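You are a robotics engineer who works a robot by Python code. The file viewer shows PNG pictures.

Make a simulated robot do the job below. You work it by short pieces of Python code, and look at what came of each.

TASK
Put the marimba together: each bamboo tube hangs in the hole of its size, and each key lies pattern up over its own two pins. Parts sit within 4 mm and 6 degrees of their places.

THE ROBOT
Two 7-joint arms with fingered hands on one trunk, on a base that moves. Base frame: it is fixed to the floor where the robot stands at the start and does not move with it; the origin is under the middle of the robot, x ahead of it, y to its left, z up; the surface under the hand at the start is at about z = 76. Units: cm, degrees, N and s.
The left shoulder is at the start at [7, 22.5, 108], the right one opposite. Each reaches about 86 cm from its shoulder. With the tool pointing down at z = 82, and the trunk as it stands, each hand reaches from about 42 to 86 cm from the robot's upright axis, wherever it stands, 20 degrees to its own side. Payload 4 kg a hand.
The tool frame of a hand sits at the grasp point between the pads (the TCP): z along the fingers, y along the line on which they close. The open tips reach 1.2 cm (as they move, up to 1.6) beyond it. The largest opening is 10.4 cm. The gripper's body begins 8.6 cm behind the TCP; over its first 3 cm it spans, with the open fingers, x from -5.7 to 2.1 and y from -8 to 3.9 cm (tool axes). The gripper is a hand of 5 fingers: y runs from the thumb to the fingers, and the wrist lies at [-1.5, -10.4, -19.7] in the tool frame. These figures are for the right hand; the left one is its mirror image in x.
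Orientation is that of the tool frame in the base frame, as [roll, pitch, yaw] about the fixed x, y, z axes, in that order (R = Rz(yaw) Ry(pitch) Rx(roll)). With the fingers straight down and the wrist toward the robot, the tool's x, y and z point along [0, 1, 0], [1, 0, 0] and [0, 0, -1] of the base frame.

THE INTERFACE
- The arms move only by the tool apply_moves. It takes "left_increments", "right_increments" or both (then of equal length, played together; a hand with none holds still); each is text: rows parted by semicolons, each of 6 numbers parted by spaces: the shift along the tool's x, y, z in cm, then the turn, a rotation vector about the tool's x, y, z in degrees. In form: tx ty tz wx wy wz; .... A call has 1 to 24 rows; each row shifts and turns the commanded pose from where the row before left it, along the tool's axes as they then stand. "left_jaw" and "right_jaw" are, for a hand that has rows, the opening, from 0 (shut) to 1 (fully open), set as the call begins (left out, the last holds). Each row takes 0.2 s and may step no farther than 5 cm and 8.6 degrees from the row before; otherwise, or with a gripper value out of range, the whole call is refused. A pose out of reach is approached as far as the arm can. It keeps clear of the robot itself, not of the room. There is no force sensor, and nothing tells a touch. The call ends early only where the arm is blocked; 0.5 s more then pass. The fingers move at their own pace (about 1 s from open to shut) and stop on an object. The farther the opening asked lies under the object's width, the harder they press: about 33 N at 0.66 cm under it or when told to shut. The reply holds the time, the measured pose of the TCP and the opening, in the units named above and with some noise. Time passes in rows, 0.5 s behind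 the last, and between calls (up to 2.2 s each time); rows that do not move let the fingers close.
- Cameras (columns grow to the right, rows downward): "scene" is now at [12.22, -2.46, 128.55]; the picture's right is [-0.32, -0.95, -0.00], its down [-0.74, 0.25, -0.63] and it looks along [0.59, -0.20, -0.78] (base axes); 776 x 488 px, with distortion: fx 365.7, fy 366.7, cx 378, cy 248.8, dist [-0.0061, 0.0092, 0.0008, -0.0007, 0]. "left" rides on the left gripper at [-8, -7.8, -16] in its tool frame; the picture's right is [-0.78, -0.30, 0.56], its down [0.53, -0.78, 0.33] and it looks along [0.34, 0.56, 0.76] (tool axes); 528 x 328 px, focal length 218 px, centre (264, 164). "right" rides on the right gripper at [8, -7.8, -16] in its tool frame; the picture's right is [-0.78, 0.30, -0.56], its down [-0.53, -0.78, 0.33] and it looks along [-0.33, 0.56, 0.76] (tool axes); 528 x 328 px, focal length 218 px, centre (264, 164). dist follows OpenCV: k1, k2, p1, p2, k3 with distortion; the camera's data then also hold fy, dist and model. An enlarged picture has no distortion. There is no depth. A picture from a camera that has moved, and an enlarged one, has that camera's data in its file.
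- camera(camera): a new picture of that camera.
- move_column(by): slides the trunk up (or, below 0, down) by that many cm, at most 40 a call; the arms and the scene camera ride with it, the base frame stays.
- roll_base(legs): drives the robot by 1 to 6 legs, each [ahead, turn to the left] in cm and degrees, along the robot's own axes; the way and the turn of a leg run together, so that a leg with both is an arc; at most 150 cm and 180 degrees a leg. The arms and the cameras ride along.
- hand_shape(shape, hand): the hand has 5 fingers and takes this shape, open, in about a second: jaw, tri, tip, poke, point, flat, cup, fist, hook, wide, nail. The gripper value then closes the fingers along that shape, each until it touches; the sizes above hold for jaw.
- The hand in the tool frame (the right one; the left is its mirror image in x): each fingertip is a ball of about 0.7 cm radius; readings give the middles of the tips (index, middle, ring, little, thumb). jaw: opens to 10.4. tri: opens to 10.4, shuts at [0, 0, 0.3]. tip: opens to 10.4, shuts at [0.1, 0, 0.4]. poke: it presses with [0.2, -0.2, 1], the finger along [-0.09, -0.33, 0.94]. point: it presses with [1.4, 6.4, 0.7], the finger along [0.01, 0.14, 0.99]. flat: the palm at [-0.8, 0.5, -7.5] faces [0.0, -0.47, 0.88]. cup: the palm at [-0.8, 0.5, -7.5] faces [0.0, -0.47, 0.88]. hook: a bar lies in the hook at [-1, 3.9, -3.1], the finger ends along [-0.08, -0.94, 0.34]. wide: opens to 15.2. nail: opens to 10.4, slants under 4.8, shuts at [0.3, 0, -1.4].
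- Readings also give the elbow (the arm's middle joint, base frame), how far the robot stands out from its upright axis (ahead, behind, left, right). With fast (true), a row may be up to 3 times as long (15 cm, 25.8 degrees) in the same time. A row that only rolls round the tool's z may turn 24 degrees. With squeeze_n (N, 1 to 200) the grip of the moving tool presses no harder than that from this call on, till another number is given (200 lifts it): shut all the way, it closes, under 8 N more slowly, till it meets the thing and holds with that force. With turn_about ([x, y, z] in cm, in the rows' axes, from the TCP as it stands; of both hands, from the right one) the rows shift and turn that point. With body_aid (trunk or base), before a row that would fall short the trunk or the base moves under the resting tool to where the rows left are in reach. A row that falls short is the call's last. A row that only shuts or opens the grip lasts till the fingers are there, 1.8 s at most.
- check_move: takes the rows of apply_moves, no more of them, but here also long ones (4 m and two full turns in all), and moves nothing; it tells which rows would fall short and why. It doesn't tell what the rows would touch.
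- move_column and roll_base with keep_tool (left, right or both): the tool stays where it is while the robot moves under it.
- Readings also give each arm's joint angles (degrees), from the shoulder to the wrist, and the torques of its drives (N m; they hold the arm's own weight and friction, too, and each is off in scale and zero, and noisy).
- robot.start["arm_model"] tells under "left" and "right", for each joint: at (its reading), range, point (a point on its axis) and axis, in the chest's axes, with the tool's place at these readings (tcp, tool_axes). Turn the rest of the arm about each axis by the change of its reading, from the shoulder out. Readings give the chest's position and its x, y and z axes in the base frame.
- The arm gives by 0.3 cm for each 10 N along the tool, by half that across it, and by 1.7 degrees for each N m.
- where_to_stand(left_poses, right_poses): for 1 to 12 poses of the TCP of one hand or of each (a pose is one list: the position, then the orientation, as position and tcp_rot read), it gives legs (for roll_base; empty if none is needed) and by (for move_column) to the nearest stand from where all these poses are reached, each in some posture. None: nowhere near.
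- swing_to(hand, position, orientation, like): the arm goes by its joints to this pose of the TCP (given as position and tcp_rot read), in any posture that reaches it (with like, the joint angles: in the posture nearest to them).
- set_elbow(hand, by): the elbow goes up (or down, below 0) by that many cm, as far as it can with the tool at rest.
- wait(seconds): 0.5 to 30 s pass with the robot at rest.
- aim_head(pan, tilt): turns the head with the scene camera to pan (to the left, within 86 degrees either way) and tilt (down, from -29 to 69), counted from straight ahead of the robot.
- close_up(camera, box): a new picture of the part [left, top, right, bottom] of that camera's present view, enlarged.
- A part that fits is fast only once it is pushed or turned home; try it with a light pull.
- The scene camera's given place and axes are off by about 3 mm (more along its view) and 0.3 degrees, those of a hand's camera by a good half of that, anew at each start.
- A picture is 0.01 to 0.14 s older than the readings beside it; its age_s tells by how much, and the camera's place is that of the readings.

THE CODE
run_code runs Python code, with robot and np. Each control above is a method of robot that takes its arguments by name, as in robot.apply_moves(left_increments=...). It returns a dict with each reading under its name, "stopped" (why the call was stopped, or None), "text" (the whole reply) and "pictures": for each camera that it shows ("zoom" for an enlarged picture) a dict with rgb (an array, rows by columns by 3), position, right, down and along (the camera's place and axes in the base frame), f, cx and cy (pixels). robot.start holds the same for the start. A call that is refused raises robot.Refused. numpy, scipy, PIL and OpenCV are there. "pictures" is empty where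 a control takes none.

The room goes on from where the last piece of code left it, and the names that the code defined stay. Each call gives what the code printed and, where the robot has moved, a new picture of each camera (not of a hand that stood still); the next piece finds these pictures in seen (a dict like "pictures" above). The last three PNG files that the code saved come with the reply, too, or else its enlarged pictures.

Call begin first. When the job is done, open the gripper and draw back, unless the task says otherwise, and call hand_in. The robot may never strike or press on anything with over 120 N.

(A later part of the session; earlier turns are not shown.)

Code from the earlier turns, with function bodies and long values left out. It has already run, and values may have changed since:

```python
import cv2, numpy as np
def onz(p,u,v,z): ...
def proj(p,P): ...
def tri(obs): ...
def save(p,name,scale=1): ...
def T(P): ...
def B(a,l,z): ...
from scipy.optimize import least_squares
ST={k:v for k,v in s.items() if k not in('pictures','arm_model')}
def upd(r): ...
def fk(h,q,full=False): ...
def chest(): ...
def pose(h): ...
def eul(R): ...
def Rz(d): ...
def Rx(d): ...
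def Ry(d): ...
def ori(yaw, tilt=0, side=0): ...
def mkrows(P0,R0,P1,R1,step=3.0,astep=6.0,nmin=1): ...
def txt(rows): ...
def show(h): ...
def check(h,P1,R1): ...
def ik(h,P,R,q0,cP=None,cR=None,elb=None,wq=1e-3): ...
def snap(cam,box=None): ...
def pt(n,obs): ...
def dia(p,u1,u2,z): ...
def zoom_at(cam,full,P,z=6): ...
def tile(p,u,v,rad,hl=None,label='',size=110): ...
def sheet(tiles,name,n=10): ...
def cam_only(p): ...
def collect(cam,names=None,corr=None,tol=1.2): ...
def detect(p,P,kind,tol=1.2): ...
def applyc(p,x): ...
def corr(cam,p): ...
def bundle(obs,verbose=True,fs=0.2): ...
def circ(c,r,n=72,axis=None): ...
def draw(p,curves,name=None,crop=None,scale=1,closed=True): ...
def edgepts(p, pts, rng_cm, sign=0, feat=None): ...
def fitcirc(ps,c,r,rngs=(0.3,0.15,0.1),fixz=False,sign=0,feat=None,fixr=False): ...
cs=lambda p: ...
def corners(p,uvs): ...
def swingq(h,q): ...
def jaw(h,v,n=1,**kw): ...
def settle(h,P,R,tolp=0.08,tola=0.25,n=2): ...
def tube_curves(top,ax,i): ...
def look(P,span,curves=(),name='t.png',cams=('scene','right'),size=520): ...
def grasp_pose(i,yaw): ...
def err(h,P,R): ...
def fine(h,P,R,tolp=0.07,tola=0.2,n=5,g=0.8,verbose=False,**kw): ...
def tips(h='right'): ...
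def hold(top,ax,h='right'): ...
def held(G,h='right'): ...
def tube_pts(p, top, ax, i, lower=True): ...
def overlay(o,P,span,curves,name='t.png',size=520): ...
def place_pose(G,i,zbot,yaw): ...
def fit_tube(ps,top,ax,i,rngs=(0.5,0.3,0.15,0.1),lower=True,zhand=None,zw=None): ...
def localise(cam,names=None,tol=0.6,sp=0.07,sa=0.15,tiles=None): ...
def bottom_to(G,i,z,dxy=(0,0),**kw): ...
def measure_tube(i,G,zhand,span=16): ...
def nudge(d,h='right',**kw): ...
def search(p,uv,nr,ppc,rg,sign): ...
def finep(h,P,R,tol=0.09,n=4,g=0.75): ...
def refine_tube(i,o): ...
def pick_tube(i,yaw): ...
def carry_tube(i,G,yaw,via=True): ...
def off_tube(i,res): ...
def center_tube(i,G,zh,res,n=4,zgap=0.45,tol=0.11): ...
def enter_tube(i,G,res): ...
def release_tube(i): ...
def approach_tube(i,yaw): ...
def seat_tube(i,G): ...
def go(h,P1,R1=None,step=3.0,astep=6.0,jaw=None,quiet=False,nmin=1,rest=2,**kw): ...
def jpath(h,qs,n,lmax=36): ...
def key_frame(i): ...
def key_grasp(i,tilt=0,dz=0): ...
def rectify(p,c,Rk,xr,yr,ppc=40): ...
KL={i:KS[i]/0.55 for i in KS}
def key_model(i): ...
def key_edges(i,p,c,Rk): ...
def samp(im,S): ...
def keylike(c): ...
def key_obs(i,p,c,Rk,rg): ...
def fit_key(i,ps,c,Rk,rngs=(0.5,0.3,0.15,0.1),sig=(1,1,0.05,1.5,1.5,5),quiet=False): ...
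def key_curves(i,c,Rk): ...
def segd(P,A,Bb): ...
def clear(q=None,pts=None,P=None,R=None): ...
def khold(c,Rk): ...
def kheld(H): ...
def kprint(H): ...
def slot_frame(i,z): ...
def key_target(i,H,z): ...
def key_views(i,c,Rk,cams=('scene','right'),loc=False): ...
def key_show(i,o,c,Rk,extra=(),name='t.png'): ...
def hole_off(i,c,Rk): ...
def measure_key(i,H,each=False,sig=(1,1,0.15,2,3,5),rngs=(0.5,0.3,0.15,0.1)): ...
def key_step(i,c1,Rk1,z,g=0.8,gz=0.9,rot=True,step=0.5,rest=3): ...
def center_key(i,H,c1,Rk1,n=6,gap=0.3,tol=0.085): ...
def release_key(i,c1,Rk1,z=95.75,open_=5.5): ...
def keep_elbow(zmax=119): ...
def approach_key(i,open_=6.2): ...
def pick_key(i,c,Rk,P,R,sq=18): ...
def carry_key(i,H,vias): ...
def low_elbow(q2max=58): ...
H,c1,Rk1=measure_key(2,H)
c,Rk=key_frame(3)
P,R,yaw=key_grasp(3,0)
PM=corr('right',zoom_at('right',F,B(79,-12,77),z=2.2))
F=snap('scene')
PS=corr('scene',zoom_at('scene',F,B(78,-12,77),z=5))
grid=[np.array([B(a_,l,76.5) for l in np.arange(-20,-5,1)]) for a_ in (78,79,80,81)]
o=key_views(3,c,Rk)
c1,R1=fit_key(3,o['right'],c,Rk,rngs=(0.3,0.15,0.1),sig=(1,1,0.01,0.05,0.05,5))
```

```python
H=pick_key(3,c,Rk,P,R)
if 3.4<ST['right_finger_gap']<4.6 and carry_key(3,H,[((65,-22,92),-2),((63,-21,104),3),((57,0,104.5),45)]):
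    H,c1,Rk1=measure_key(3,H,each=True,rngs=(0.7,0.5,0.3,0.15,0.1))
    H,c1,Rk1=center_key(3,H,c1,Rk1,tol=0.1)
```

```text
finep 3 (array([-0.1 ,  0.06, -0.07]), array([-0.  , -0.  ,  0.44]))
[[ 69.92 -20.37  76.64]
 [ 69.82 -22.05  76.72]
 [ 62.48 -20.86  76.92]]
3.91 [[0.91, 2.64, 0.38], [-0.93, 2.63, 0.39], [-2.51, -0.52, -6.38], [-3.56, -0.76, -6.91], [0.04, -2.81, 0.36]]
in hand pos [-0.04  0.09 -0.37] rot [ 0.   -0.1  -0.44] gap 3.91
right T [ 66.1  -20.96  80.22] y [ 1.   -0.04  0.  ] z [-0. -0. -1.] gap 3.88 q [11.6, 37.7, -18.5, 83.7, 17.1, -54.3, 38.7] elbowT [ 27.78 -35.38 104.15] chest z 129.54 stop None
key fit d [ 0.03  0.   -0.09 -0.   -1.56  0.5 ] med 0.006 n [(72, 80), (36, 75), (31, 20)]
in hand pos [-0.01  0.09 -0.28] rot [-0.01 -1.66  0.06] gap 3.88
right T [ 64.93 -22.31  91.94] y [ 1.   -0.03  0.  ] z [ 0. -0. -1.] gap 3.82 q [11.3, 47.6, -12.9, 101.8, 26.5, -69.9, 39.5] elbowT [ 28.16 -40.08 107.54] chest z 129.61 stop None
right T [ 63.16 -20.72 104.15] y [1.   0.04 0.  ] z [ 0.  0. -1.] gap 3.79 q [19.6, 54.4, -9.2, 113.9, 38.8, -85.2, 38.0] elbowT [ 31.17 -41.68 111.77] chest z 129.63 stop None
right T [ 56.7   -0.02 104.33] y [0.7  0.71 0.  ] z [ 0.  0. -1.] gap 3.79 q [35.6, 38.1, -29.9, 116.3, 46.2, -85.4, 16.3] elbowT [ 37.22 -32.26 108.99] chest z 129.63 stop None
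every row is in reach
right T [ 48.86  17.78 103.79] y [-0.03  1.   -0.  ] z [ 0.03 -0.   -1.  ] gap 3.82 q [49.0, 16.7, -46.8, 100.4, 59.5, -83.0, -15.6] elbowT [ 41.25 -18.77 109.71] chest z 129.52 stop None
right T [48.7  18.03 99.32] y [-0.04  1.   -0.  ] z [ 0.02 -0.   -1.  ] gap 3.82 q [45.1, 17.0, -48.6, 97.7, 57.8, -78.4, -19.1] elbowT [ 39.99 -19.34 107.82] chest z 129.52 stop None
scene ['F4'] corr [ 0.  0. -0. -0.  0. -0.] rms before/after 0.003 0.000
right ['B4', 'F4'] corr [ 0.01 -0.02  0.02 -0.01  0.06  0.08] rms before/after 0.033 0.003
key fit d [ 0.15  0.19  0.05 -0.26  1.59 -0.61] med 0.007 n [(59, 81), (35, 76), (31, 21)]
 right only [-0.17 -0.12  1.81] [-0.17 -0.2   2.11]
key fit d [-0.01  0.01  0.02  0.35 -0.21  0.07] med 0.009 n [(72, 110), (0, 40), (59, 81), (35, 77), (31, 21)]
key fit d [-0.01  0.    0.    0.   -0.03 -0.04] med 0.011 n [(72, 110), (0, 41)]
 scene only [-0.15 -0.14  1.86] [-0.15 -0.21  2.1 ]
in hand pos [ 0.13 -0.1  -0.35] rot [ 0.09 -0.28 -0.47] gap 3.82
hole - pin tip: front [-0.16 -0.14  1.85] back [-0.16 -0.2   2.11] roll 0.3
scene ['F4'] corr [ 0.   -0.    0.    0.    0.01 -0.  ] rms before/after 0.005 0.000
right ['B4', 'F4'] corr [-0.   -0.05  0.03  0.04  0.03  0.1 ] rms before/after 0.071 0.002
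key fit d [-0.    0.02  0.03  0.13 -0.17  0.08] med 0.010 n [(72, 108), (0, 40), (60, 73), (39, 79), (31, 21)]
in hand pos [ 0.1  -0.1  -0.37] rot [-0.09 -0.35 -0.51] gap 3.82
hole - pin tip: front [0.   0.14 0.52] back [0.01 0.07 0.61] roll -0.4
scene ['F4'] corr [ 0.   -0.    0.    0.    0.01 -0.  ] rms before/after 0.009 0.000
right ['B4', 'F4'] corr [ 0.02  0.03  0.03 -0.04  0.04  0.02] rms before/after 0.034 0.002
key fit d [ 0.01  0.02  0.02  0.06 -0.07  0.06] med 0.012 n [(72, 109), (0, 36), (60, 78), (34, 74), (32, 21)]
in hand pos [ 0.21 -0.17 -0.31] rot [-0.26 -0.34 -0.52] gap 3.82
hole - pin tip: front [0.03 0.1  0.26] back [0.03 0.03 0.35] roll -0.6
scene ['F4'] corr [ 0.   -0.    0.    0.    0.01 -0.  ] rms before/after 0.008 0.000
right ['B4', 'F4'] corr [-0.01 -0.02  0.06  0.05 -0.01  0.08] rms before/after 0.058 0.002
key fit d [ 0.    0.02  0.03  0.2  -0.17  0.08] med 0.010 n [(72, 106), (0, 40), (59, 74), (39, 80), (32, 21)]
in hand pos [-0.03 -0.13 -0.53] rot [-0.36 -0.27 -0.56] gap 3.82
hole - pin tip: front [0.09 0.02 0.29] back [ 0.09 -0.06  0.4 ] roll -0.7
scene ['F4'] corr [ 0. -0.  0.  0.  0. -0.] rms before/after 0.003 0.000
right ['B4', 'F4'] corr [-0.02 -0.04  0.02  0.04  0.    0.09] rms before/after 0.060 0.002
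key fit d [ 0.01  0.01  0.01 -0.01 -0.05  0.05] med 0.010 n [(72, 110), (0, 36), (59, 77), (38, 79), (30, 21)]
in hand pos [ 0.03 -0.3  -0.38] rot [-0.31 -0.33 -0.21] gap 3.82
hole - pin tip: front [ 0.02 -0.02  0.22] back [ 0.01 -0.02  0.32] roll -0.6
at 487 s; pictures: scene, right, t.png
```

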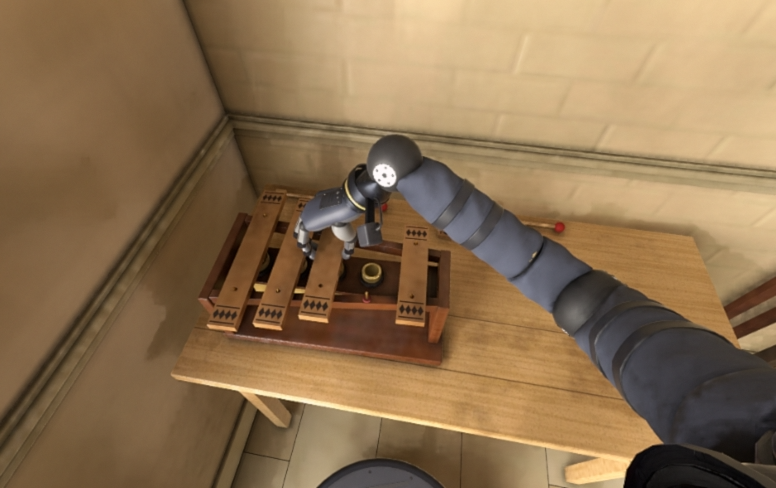

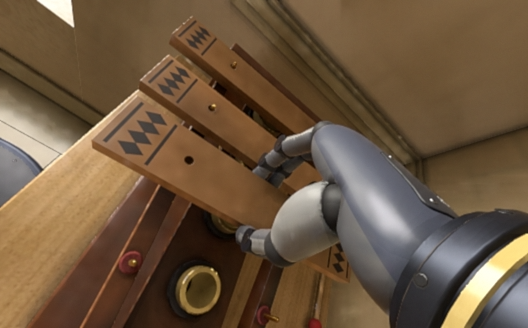

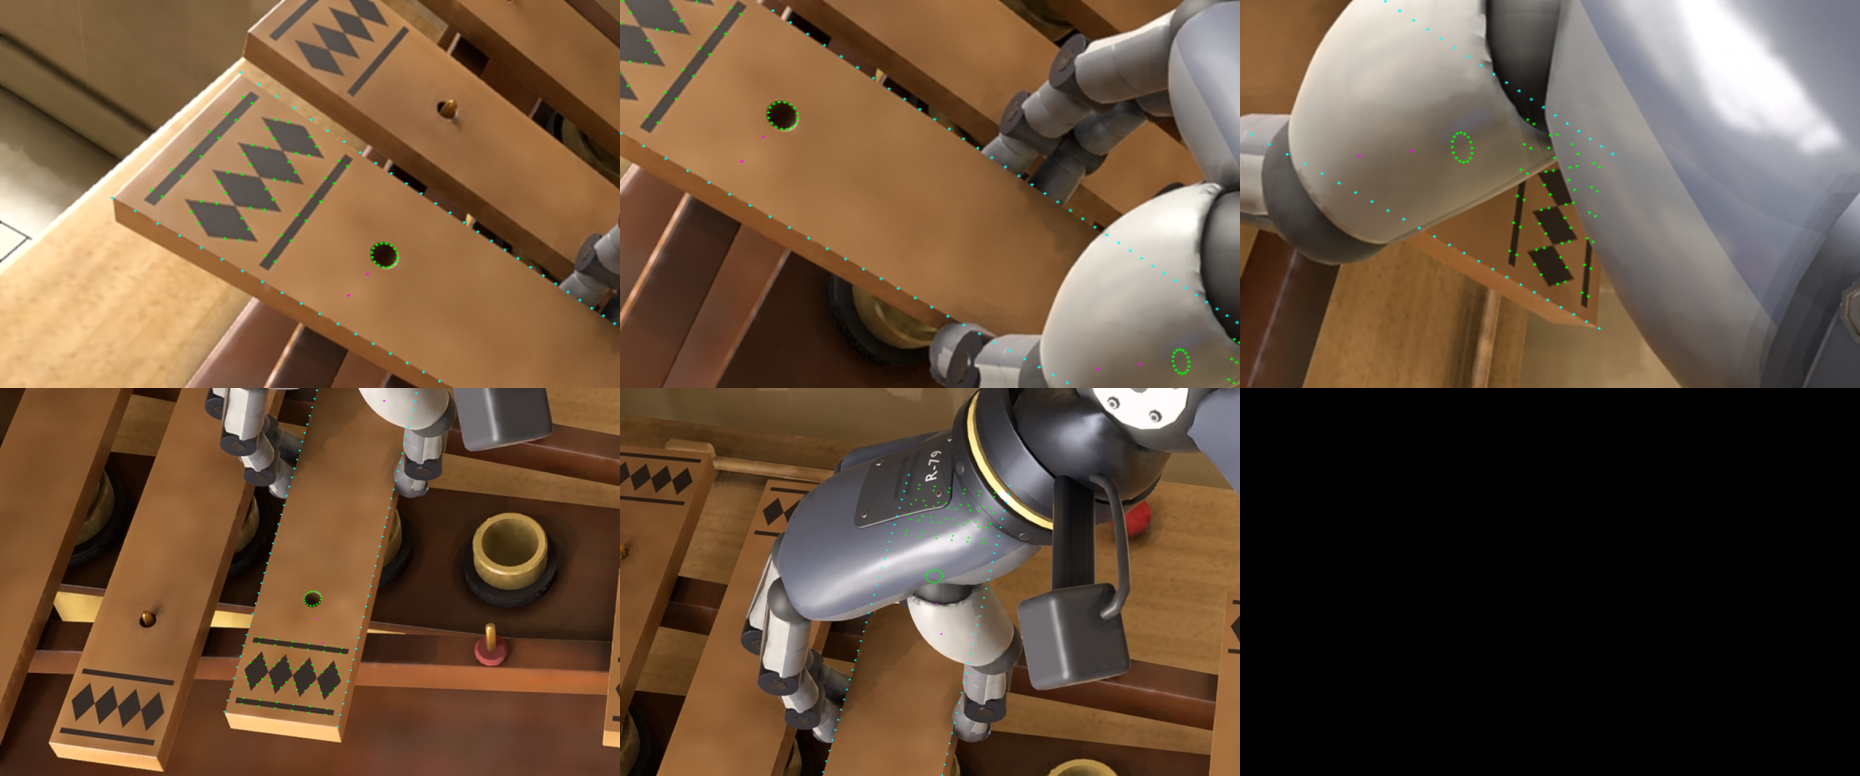

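```python
key_step(3,c1,Rk1,97.69-0.7,g=0.7,gz=1,rot=False,step=0.3)
H,c1,Rk1=measure_key(3,H)
```

```text
scene ['F4'] corr [ 0.   -0.    0.    0.01  0.01 -0.  ] rms before/after 0.013 0.000
right ['F4'] corr [ 0.05 -0.02  0.04  0.04  0.08 -0.01] rms before/after 0.084 0.001
key fit d [-0.    0.02  0.03  0.31 -0.23  0.08] med 0.012 n [(72, 108), (0, 35), (57, 80), (38, 76), (29, 20)]
in hand pos [ 0.05 -0.05 -0.46] rot [-0.08 -0.38  0.16] gap 3.82
hole - pin tip: front [-0.04  0.02 -0.66] back [-0.05  0.11 -0.57] roll -0.4
at 488 s; pictures: scene, right, t.png
```

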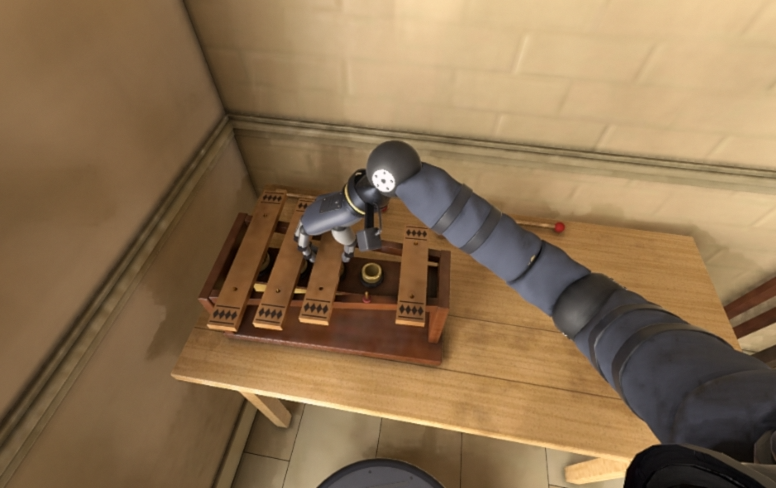

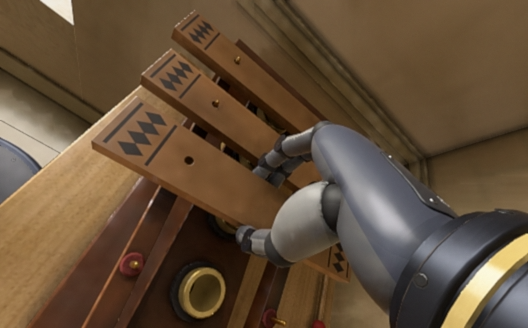

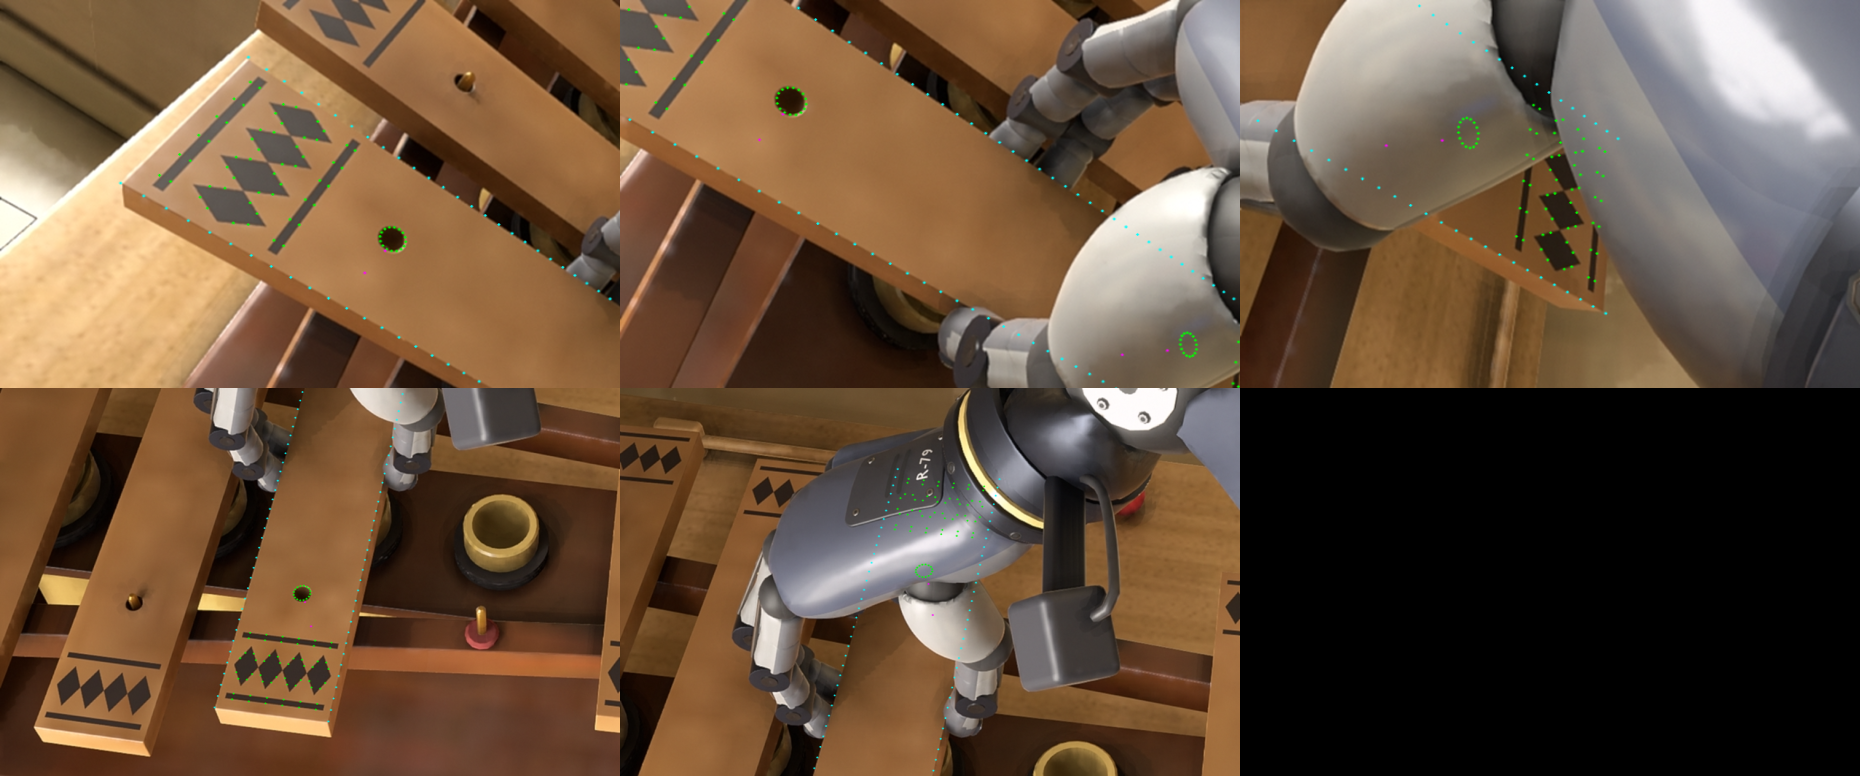

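```python
release_key(3,c1,Rk1,z=95.8,open_=5.3)
```

```text
before release [ 0.06  0.1  -1.91] [ 0.05  0.19 -1.82]
5.31
right T [ 48.97  18.02 104.87] y [-0.04  1.    0.01] z [ 0.01  0.01 -1.  ] gap 5.31 q [50.6, 16.2, -46.1, 99.2, 61.7, -84.1, -15.6] elbowT [ 42.09 -18.7  110.35] chest z 129.52 stop None
scene ['F4'] corr [ 0.  0. -0. -0.  0. -0.] rms before/after 0.006 0.000
right ['B4', 'F4'] corr [-0.   -0.04  0.03  0.1   0.02  0.06] rms before/after 0.087 0.001
key fit d [-0.02  0.09  0.06  0.2  -0.12  0.32] med 0.013 n [(67, 131), (43, 102), (68, 78), (37, 111), (2, 46)]
final [ 0.02 -0.14 -2.07] [ 0.02 -0.06 -2.09]
at 494 s; pictures: scene, right, t.png
```

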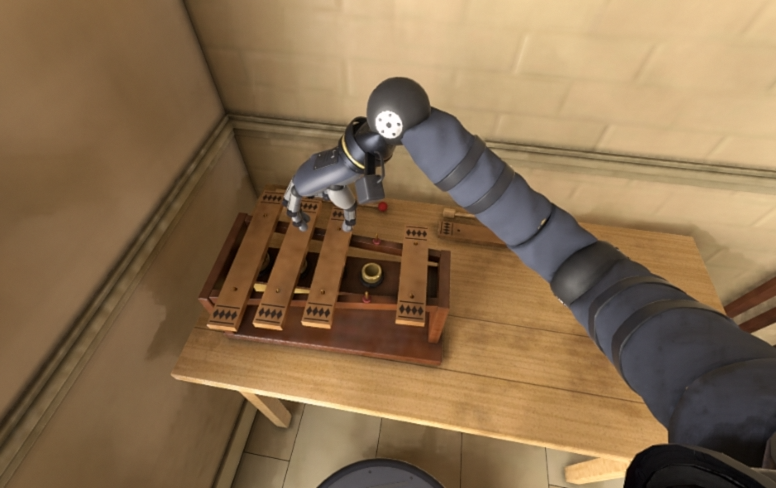

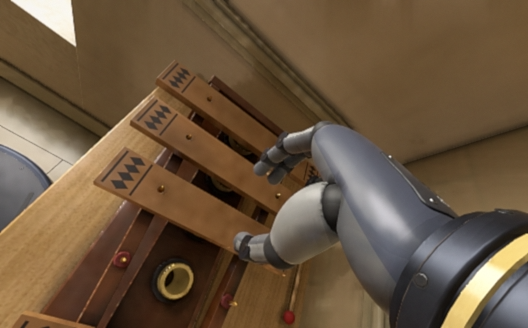

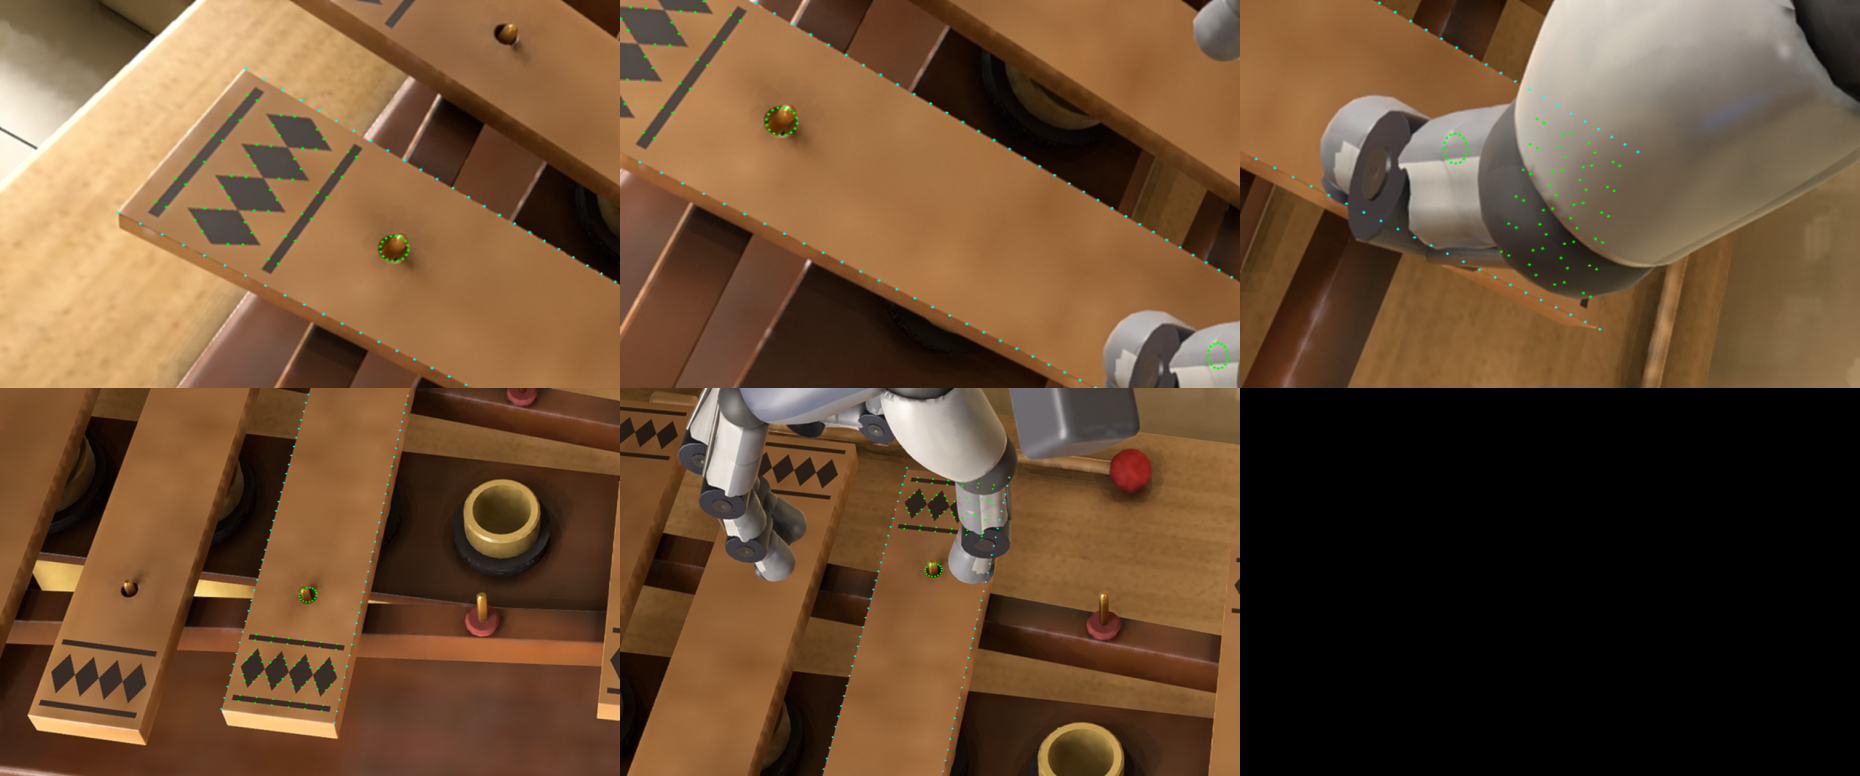

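```python
KP={}
def survey_key(i,cams=('scene','right')):
    c,Rk=slot_frame(i,95.6); o=key_views(i,c,Rk,cams=cams)
    for cam in o: o[cam]=[applyc(p,LCS[cam]) for p in o[cam]]
    KP[i]=fit_key(i,sum(o.values(),[]),c,Rk,rngs=(0.3,0.2,0.1),sig=(1,1,0.02,0.3,0.1,5)); print(i,*hole_off(i,*KP[i]))
go('right',B(52,3,107),ori(80),jaw=6.0/10.4)
LCS={c_:localise(c_) for c_ in('scene','right')}
for i in (2,3,5): survey_key(i)
go('right',B(62,-10,104),ori(35)); low_elbow()
c,Rk=key_frame(4); P,R,yaw=key_grasp(4,0)
go('right',P+B(-2,0,22),R); print(check('right',P,R))
go('right',P+[0,0,12],R,step=2)
go('right',P+[0,0,3],R,step=1.5); finep('right',P+[0,0,3],R)
o=key_views(4,c,Rk); c1,R1=fit_key(4,o['right'],c,Rk,rngs=(0.3,0.15,0.1),sig=(1,1,0.01,0.05,0.05,5)); key_show(4,o,c1,R1)
```

```text
right T [ 51.89   3.23 107.06] y [ 0.17  0.99 -0.01] z [ 0.   -0.01 -1.  ] gap 5.91 q [42.8, 37.3, -33.0, 113.8, 69.3, -86.4, -11.1] elbowT [ 39.38 -31.33 111.25] chest z 129.52 stop None
scene ['F4'] corr [ 0.   -0.    0.    0.    0.02 -0.  ] rms before/after 0.015 0.000
right ['B4', 'F4'] corr [ 0.02  0.    0.02 -0.02  0.05  0.02] rms before/after 0.039 0.002
key fit d [ 0.01  0.08 -0.01 -0.17 -0.01 -0.53] med 0.010 n [(68, 90), (70, 101), (69, 66), (21, 69), (70, 55)]
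2 [-0.01 -0.01 -2.1 ] [-0.01 -0.15 -2.1 ]
key fit d [-0.03  0.1  -0.01  0.02 -0.05  0.3 ] med 0.010 n [(67, 133), (68, 118), (69, 74), (41, 111), (31, 60)]
3 [ 0.03 -0.14 -2.1 ] [ 0.03 -0.06 -2.1 ]
key fit d [ 0.13  0.06  0.01  0.06 -0.02  1.05] med 0.014 n [(68, 106), (68, 100), (66, 93), (73, 122), (54, 68)]
5 [-0.12 -0.17 -2.06] [-0.13  0.03 -2.09]
right T [ 61.8  -10.24 104.13] y [ 0.82  0.57 -0.  ] z [-0.    0.01 -1.  ] gap 5.91 q [30.0, 49.0, -20.5, 111.4, 51.5, -79.6, 14.5] elbowT [ 34.94 -38.26 111.67] chest z 129.56 stop None
right T [ 72.38 -12.93  99.34] y [ 1.   -0.02 -0.  ] z [-0.   -0.01 -1.  ] gap 5.91 q [38.0, 36.7, -25.5, 89.5, 24.3, -81.3, 37.4] elbowT [ 38.   -31.24 109.51] chest z 129.56 stop None
every row is in reach
right fingertips at the last pose, as now bent (base frame): [[71.0, -35.3, 76.6], [70.4, -36.9, 76.6], [65.8, -37.1, 82.6], [65.3, -38.1, 83.2], [63.6, -33.7, 76.7]]
right T [ 74.51 -12.84  89.17] y [ 1.   -0.02  0.  ] z [ 0.  0. -1.] gap 5.91 q [34.4, 31.7, -27.5, 74.6, 19.6, -64.8, 36.3] elbowT [ 36.88 -29.2  106.79] chest z 129.56 stop None
right T [ 74.65 -12.82  80.1 ] y [ 1.   -0.02  0.  ] z [ 0.  0. -1.] gap 5.91 q [32.6, 26.5, -28.9, 59.8, 15.6, -50.5, 36.1] elbowT [ 36.13 -26.64 105.41] chest z 129.56 stop None
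finep 1 (array([-0.01,  0.01,  0.02]), array([ 0.2 , -0.2 ,  0.06]))
key fit d [ 0.04 -0.18  0.   -0.   -0.    0.11] med 0.007 n [(72, 84), (49, 91), (9, 16)]
at 504 s; pictures: scene, right, t.png
```

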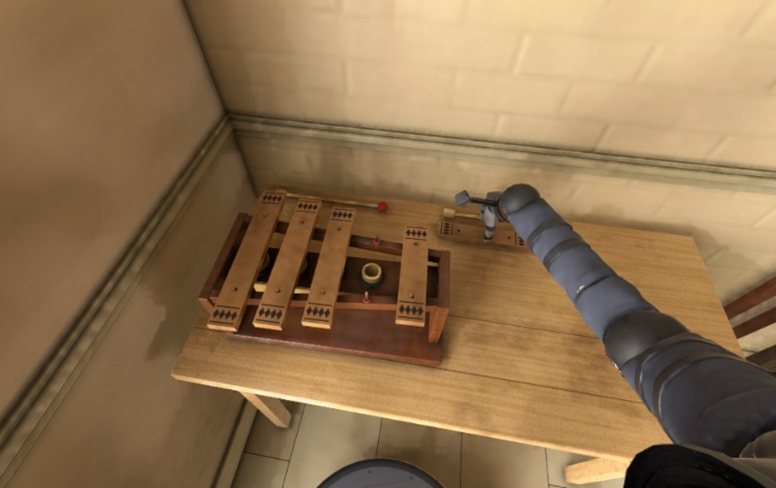

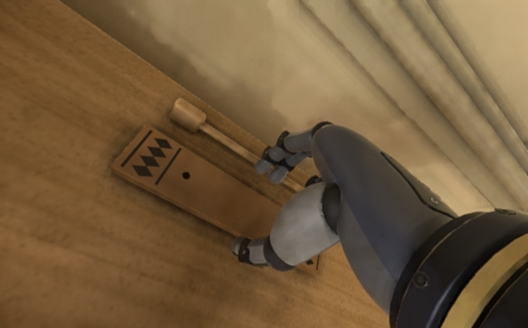

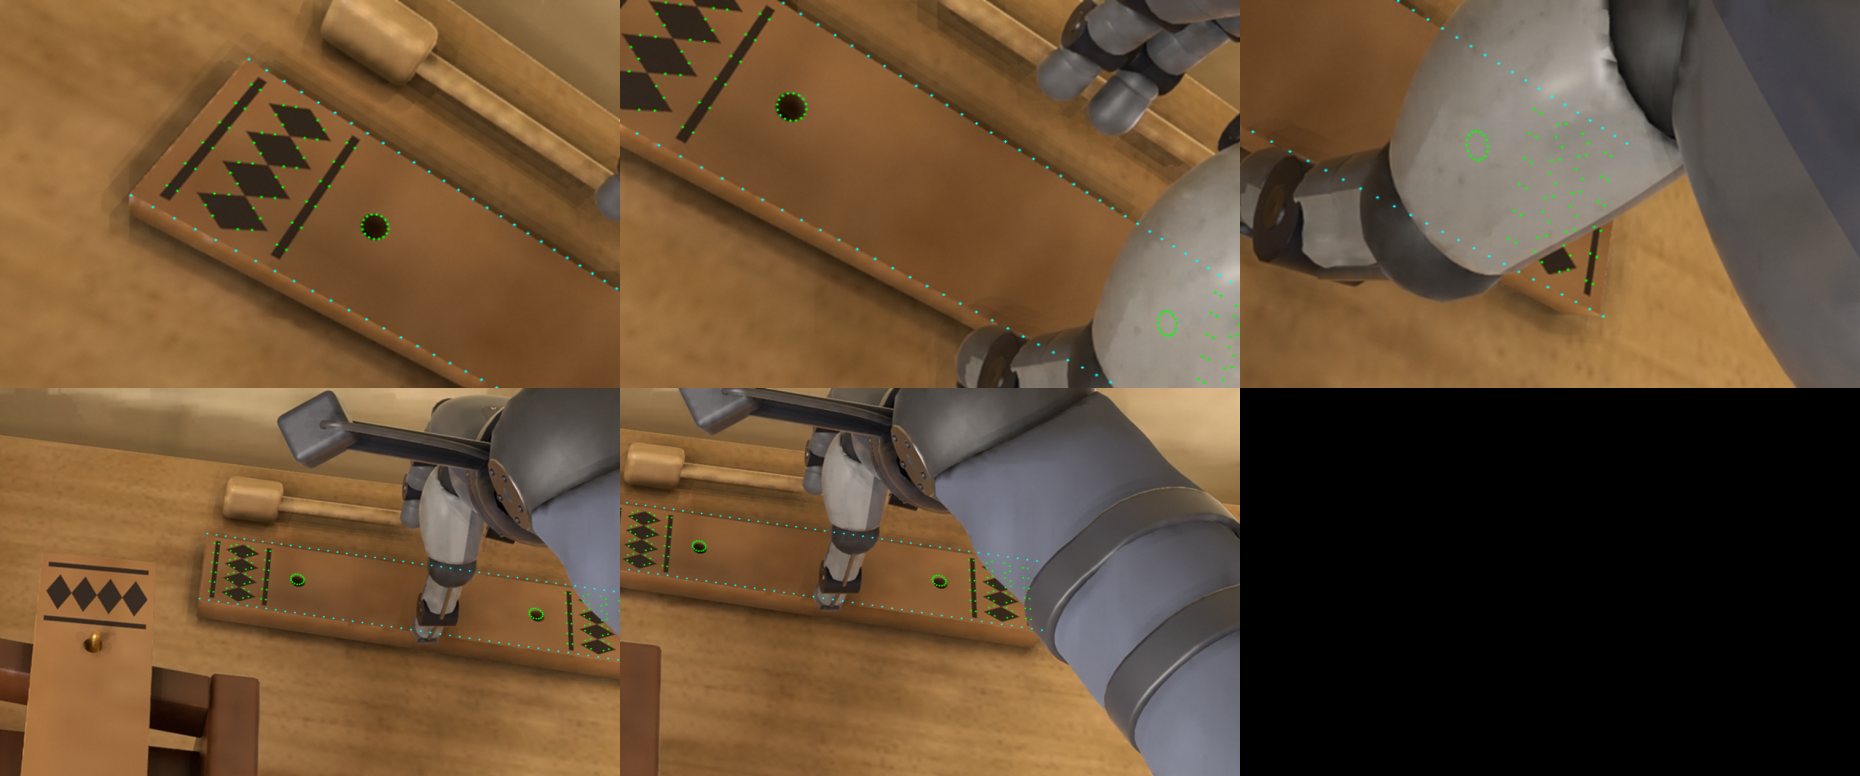

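```python
localise_w=localise
def localise(cam,sp=0.07,sa=0.15,**kw):
    F=corr(cam,snap(cam)); ps=[]
    for i in KP:
        ck,Rk_=KP[i]
        for s_ in (1,-1):
            Pm=ck+Rk_[:,0]*s_*(KL[i]/2-2.02); d=(Pm-F['position'])@F['along']
            if d<3: continue
            p=zoom_at(cam,F,Pm,float(np.clip(F['rgb'].shape[0]/(7*F['f']/d),1.2,6)))
            if p is not None: ps.append((i,s_,corr(cam,p)))
    x=np.zeros(6)
    for rg in (0.25,0.12,0.08):
        E=[]
        for i,s_,p in ps:
            q=applyc(p,x); loc,e,nr,ppc,kd=key_obs(i,q,*KP[i],rg); p['_b']=q['_b']; m=(kd==1)&(loc[:,0]*s_>0)
            if m.sum()>=25: E.append((cam_only({k:v for k,v in p.items() if k!='_b'}),KP[i][0]+loc[m]@KP[i][1].T,e[m],nr[m],ppc[m],(i,s_)))
        if not E: print(cam,'no reference'); return x
        rr=lambda y: np.concatenate([((proj(applyc(p,y),Pw)-e)*nr).sum(1)/ppc for p,Pw,e,nr,ppc,_ in E])
        def f(y):
            r_=rr(y); fs=max(0.02,rg/5); return np.r_[np.sign(r_)*fs*np.sqrt(np.log1p((r_/fs)**2))/0.06,y[:3]/sp,y[3:]/sa]
        x=least_squares(f,x).x
    print(cam,[a[5] for a in E],'corr',x,'med %.3f'%np.median(np.abs(rr(x)))); return x
H=pick_key(4,c+B(0.15,0,0),Rk,P+B(0.12,0,0),R)
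if 3.4<ST['right_finger_gap']<4.6 and carry_key(4,H,[((73,-14,92),0),((69,-15,104),3),((58,-2,104.5),50)]):
    H,c1,Rk1=measure_key(4,H,each=True,rngs=(0.7,0.5,0.3,0.15,0.1))
    H,c1,Rk1=center_key(4,H,c1,Rk1,tol=0.1)
```

```text
finep 3 (array([ 0.06, -0.1 ,  0.07]), array([-0.2 ,  0.  , -0.14]))
[[ 78.36 -12.12  76.97]
 [ 78.44 -13.99  76.94]
 [ 70.9  -12.97  77.03]]
3.89 [[0.8, 2.64, 0.38], [-0.9, 2.59, 0.35], [-2.52, -0.71, -6.22], [-3.43, -0.83, -6.69], [-0.04, -2.97, 0.27]]
in hand pos [-0.01 -0.02 -0.26] rot [-0.1   0.1   0.04] gap 3.89
right T [ 74.61 -12.83  80.01] y [ 1.   -0.02 -0.01] z [-0.01  0.   -1.  ] gap 3.84 q [32.9, 26.1, -28.5, 59.2, 15.7, -51.0, 35.4] elbowT [ 36.33 -26.24 105.34] chest z 129.68 stop None
key fit d [-0.16  0.17  0.16 -0.26  0.93  0.21] med 0.006 n [(72, 78), (54, 76), (28, 17)]
in hand pos [-0.16 -0.19 -0.42] rot [-0.36  1.03  0.25] gap 3.84
right T [ 72.79 -13.92  92.16] y [ 1. -0. -0.] z [-0.   -0.01 -1.  ] gap 3.84 q [32.8, 35.5, -26.0, 82.9, 22.0, -70.4, 36.0] elbowT [ 36.29 -31.43 107.68] chest z 129.67 stop None
right T [ 69.07 -15.13 103.64] y [ 1.    0.05 -0.  ] z [-0.    0.01 -1.  ] gap 3.84 q [35.4, 43.8, -21.1, 100.1, 32.5, -85.7, 35.1] elbowT [ 36.83 -35.25 111.05] chest z 129.72 stop None
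right T [ 57.94  -2.04 104.43] y [0.64 0.77 0.  ] z [ 0.01 -0.01 -1.  ] gap 3.84 q [35.6, 41.3, -28.0, 113.7, 52.6, -82.4, 8.2] elbowT [ 37.07 -33.67 110.34] chest z 129.72 stop None
every row is in reach
right T [ 48.74  10.92 103.8 ] y [-0.03  1.   -0.01] z [-0.02 -0.01 -1.  ] gap 3.85 q [44.6, 26.2, -41.4, 107.2, 66.8, -85.3, -17.3] elbowT [ 40.49 -24.65 109.13] chest z 129.72 stop None
right T [49.   10.78 99.28] y [-0.03  1.   -0.01] z [-0.01 -0.01 -1.  ] gap 3.85 q [40.3, 27.0, -43.0, 105.0, 64.3, -80.2, -21.8] elbowT [ 38.75 -25.81 107.63] chest z 129.72 stop None
scene [(2, 1), (2, -1), (3, 1), (3, -1), (5, 1), (5, -1)] corr [ 0.01  0.   -0.02  0.   -0.    0.03] med 0.005
right [(2, 1), (3, 1), (5, 1), (5, -1)] corr [-0.08 -0.06 -0.09 -0.02 -0.1   0.07] med 0.005
key fit d [ 0.23  0.05 -0.02 -0.2  -0.77  0.49] med 0.007 n [(67, 82), (54, 71), (26, 15)]
 right only [-0.1  -0.2   2.06] [-0.11 -0.1   1.95]
key fit d [ 0.    0.    0.01  0.31 -0.07  0.04] med 0.010 n [(72, 112), (0, 46), (67, 83), (54, 72), (26, 15)]
key fit d [ 0.01  0.    0.    0.08 -0.03  0.01] med 0.020 n [(72, 111), (0, 47)]
 scene only [-0.11 -0.22  2.08] [-0.12 -0.11  1.95]
in hand pos [ 0.07 -0.24 -0.41] rot [-0.24  0.2   0.78] gap 3.85
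hole - pin tip: front [-0.1  -0.21  2.08] back [-0.11 -0.1   1.95] roll 0.2
scene [(2, 1), (2, -1), (3, 1), (3, -1), (5, 1), (5, -1)] corr [ 0.01 -0.01 -0.01 -0.   -0.    0.02] med 0.005
right [(2, 1), (3, 1), (5, 1)] corr [ 0.03 -0.09  0.01  0.04  0.06  0.13] med 0.005
key fit d [-0.   -0.    0.01  0.49 -0.12  0.05] med 0.012 n [(72, 102), (0, 41), (68, 85), (52, 71), (27, 16)]
in hand pos [ 0.21 -0.2  -0.42] rot [-0.16 -0.12 -0.07] gap 3.84
hole - pin tip: front [-0.02  0.06  0.52] back [-0.02 -0.1   0.43] roll 0.1
scene [(2, 1), (2, -1), (3, 1), (3, -1), (5, 1), (5, -1)] corr [ 0.01  0.   -0.02  0.    0.    0.02] med 0.006
right [(2, 1), (3, 1), (5, 1)] corr [ 0.02 -0.06 -0.03  0.    0.07  0.18] med 0.005
key fit d [-0.   -0.01  0.    0.45 -0.07  0.03] med 0.012 n [(72, 105), (0, 46), (69, 84), (55, 74), (27, 16)]
in hand pos [ 0.11 -0.09 -0.27] rot [-0.07 -0.14 -0.06] gap 3.84
hole - pin tip: front [-0.    0.01  0.36] back [-0.   -0.04  0.25] roll 0.2
at 526 s; pictures: scene, right, t.png
```

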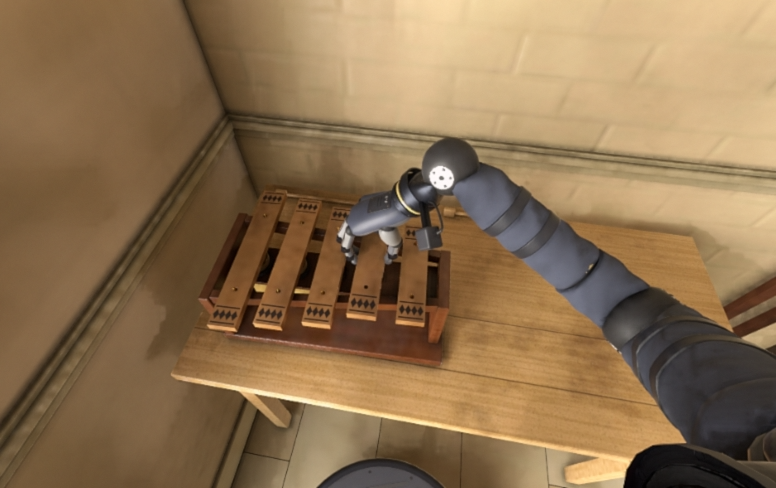

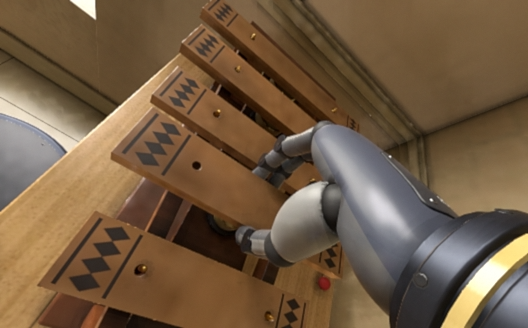

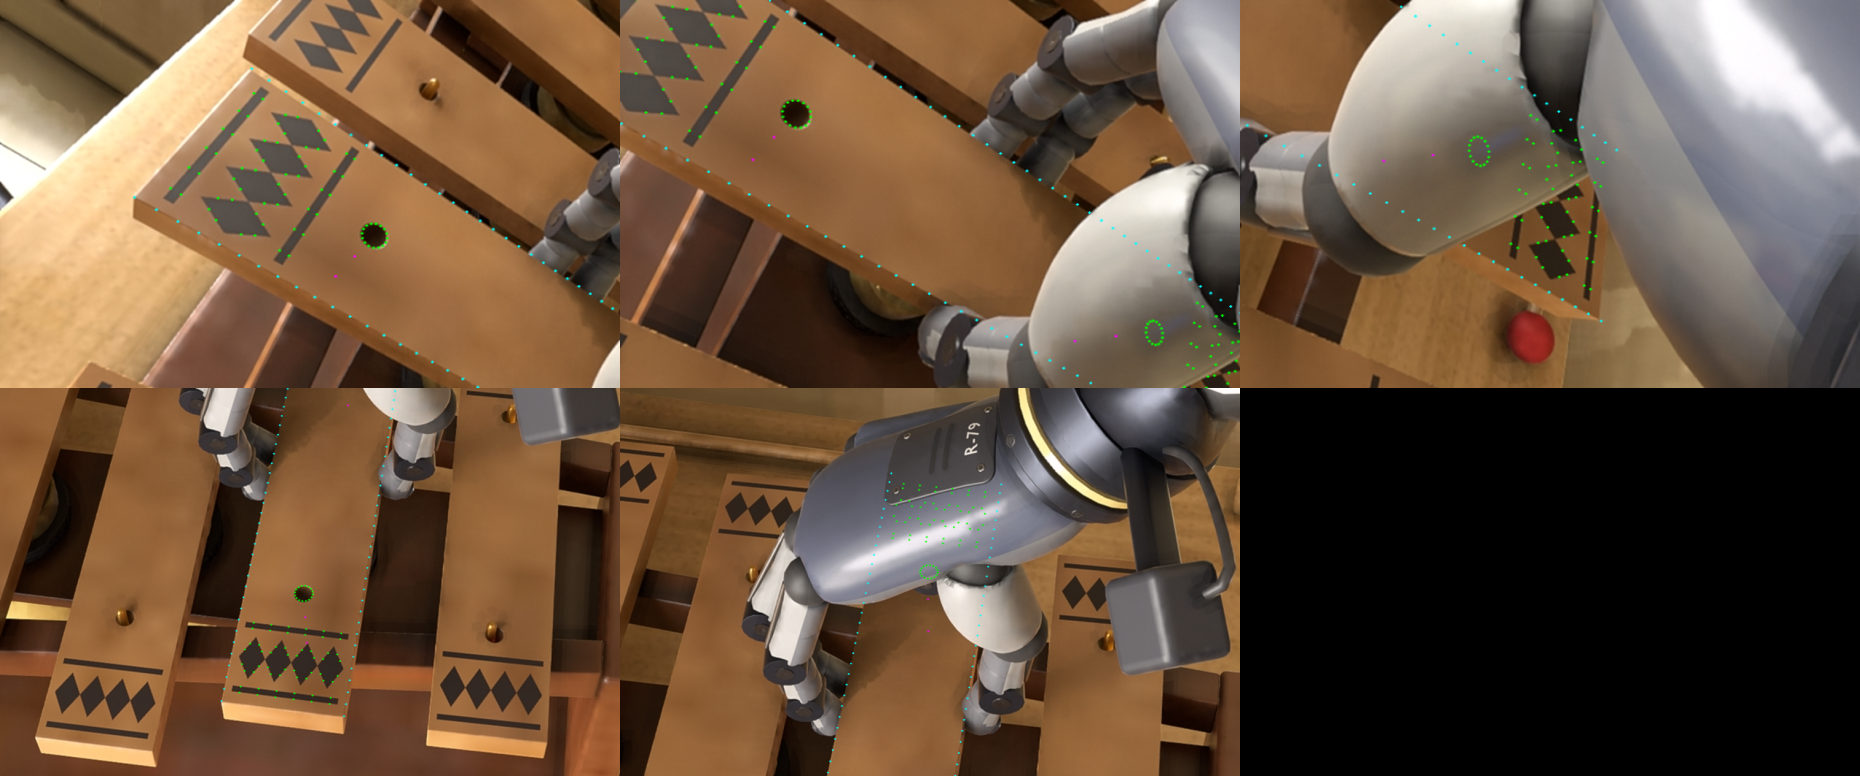

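```python
key_step(4,c1,Rk1,97.69-0.75,g=0.7,gz=1,rot=False,step=0.3)
H,c1,Rk1=measure_key(4,H)
```

```text
scene [(2, 1), (2, -1), (3, 1), (3, -1), (5, 1), (5, -1)] corr [ 0.01  0.   -0.02  0.    0.    0.02] med 0.005
right [(2, 1), (3, 1), (5, 1)] corr [-0.01  0.04 -0.03 -0.03 -0.    0.03] med 0.003
key fit d [-0.    0.    0.03  0.54 -0.18  0.09] med 0.013 n [(72, 106), (0, 47), (67, 80), (53, 76), (24, 16)]
in hand pos [-0.03 -0.16 -0.56] rot [-0.07  0.15  0.88] gap 3.83
hole - pin tip: front [ 0.09 -0.06 -0.65] back [ 0.08  0.13 -0.68] roll 0.3
at 528 s; pictures: scene, right, t.png
```

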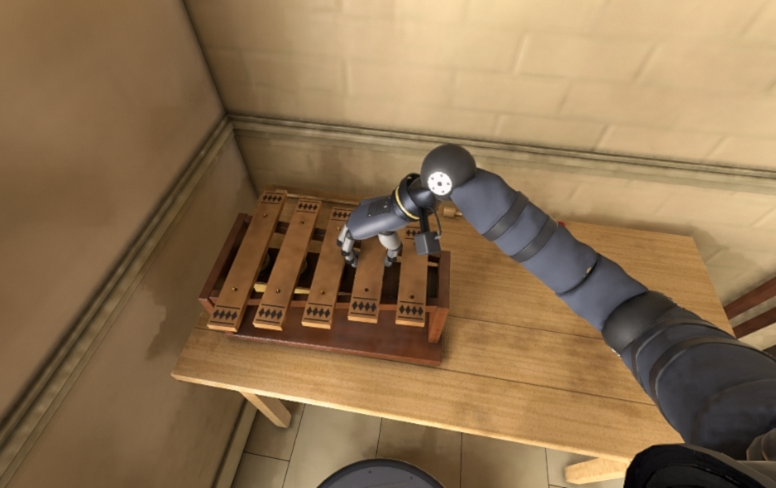

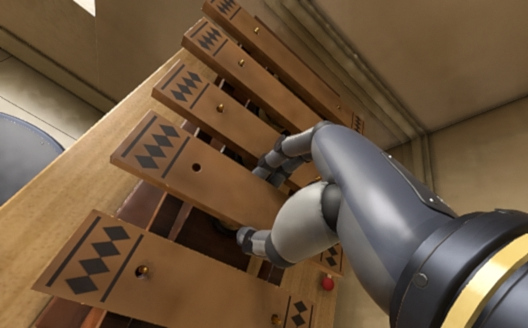

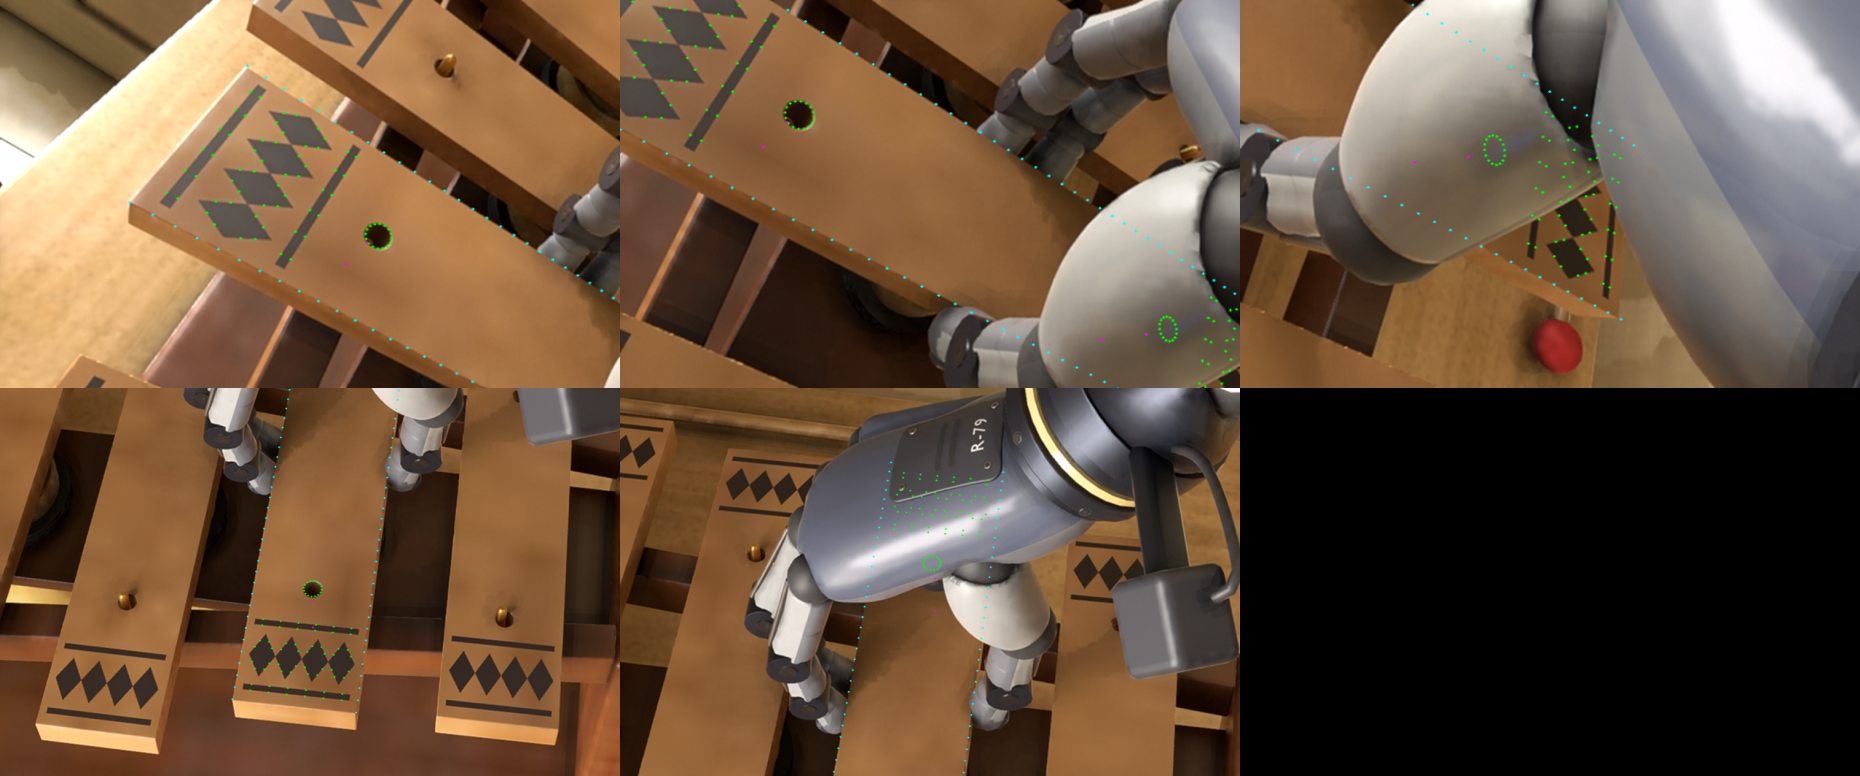

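```python
release_key(4,c1,Rk1,z=95.85,open_=5.2)
```

```text
before release [ 0.12  0.01 -1.73] [ 0.11  0.16 -1.79]
5.27
right T [ 49.05  11.08 104.76] y [-0.03  1.   -0.01] z [-0.01 -0.01 -1.  ] gap 5.2 q [46.0, 26.2, -41.4, 107.3, 67.3, -85.7, -17.3] elbowT [ 41.22 -24.5  109.81] chest z 129.72 stop None
scene [(2, 1), (2, -1), (3, 1), (5, 1), (5, -1)] corr [ 0.   -0.   -0.01  0.    0.    0.01] med 0.005
right [(2, 1), (2, -1), (3, 1), (5, 1), (5, -1)] corr [ 0.02 -0.09  0.01 -0.04  0.    0.04] med 0.006
key fit d [ 0.02 -0.07  0.06  0.06 -0.18 -0.23] med 0.016 n [(67, 115), (67, 88), (68, 59), (49, 81), (5, 43)]
final [-0.03  0.09 -2.05] [-0.03  0.04 -2.09]
at 534 s; pictures: scene, right, t.png
```

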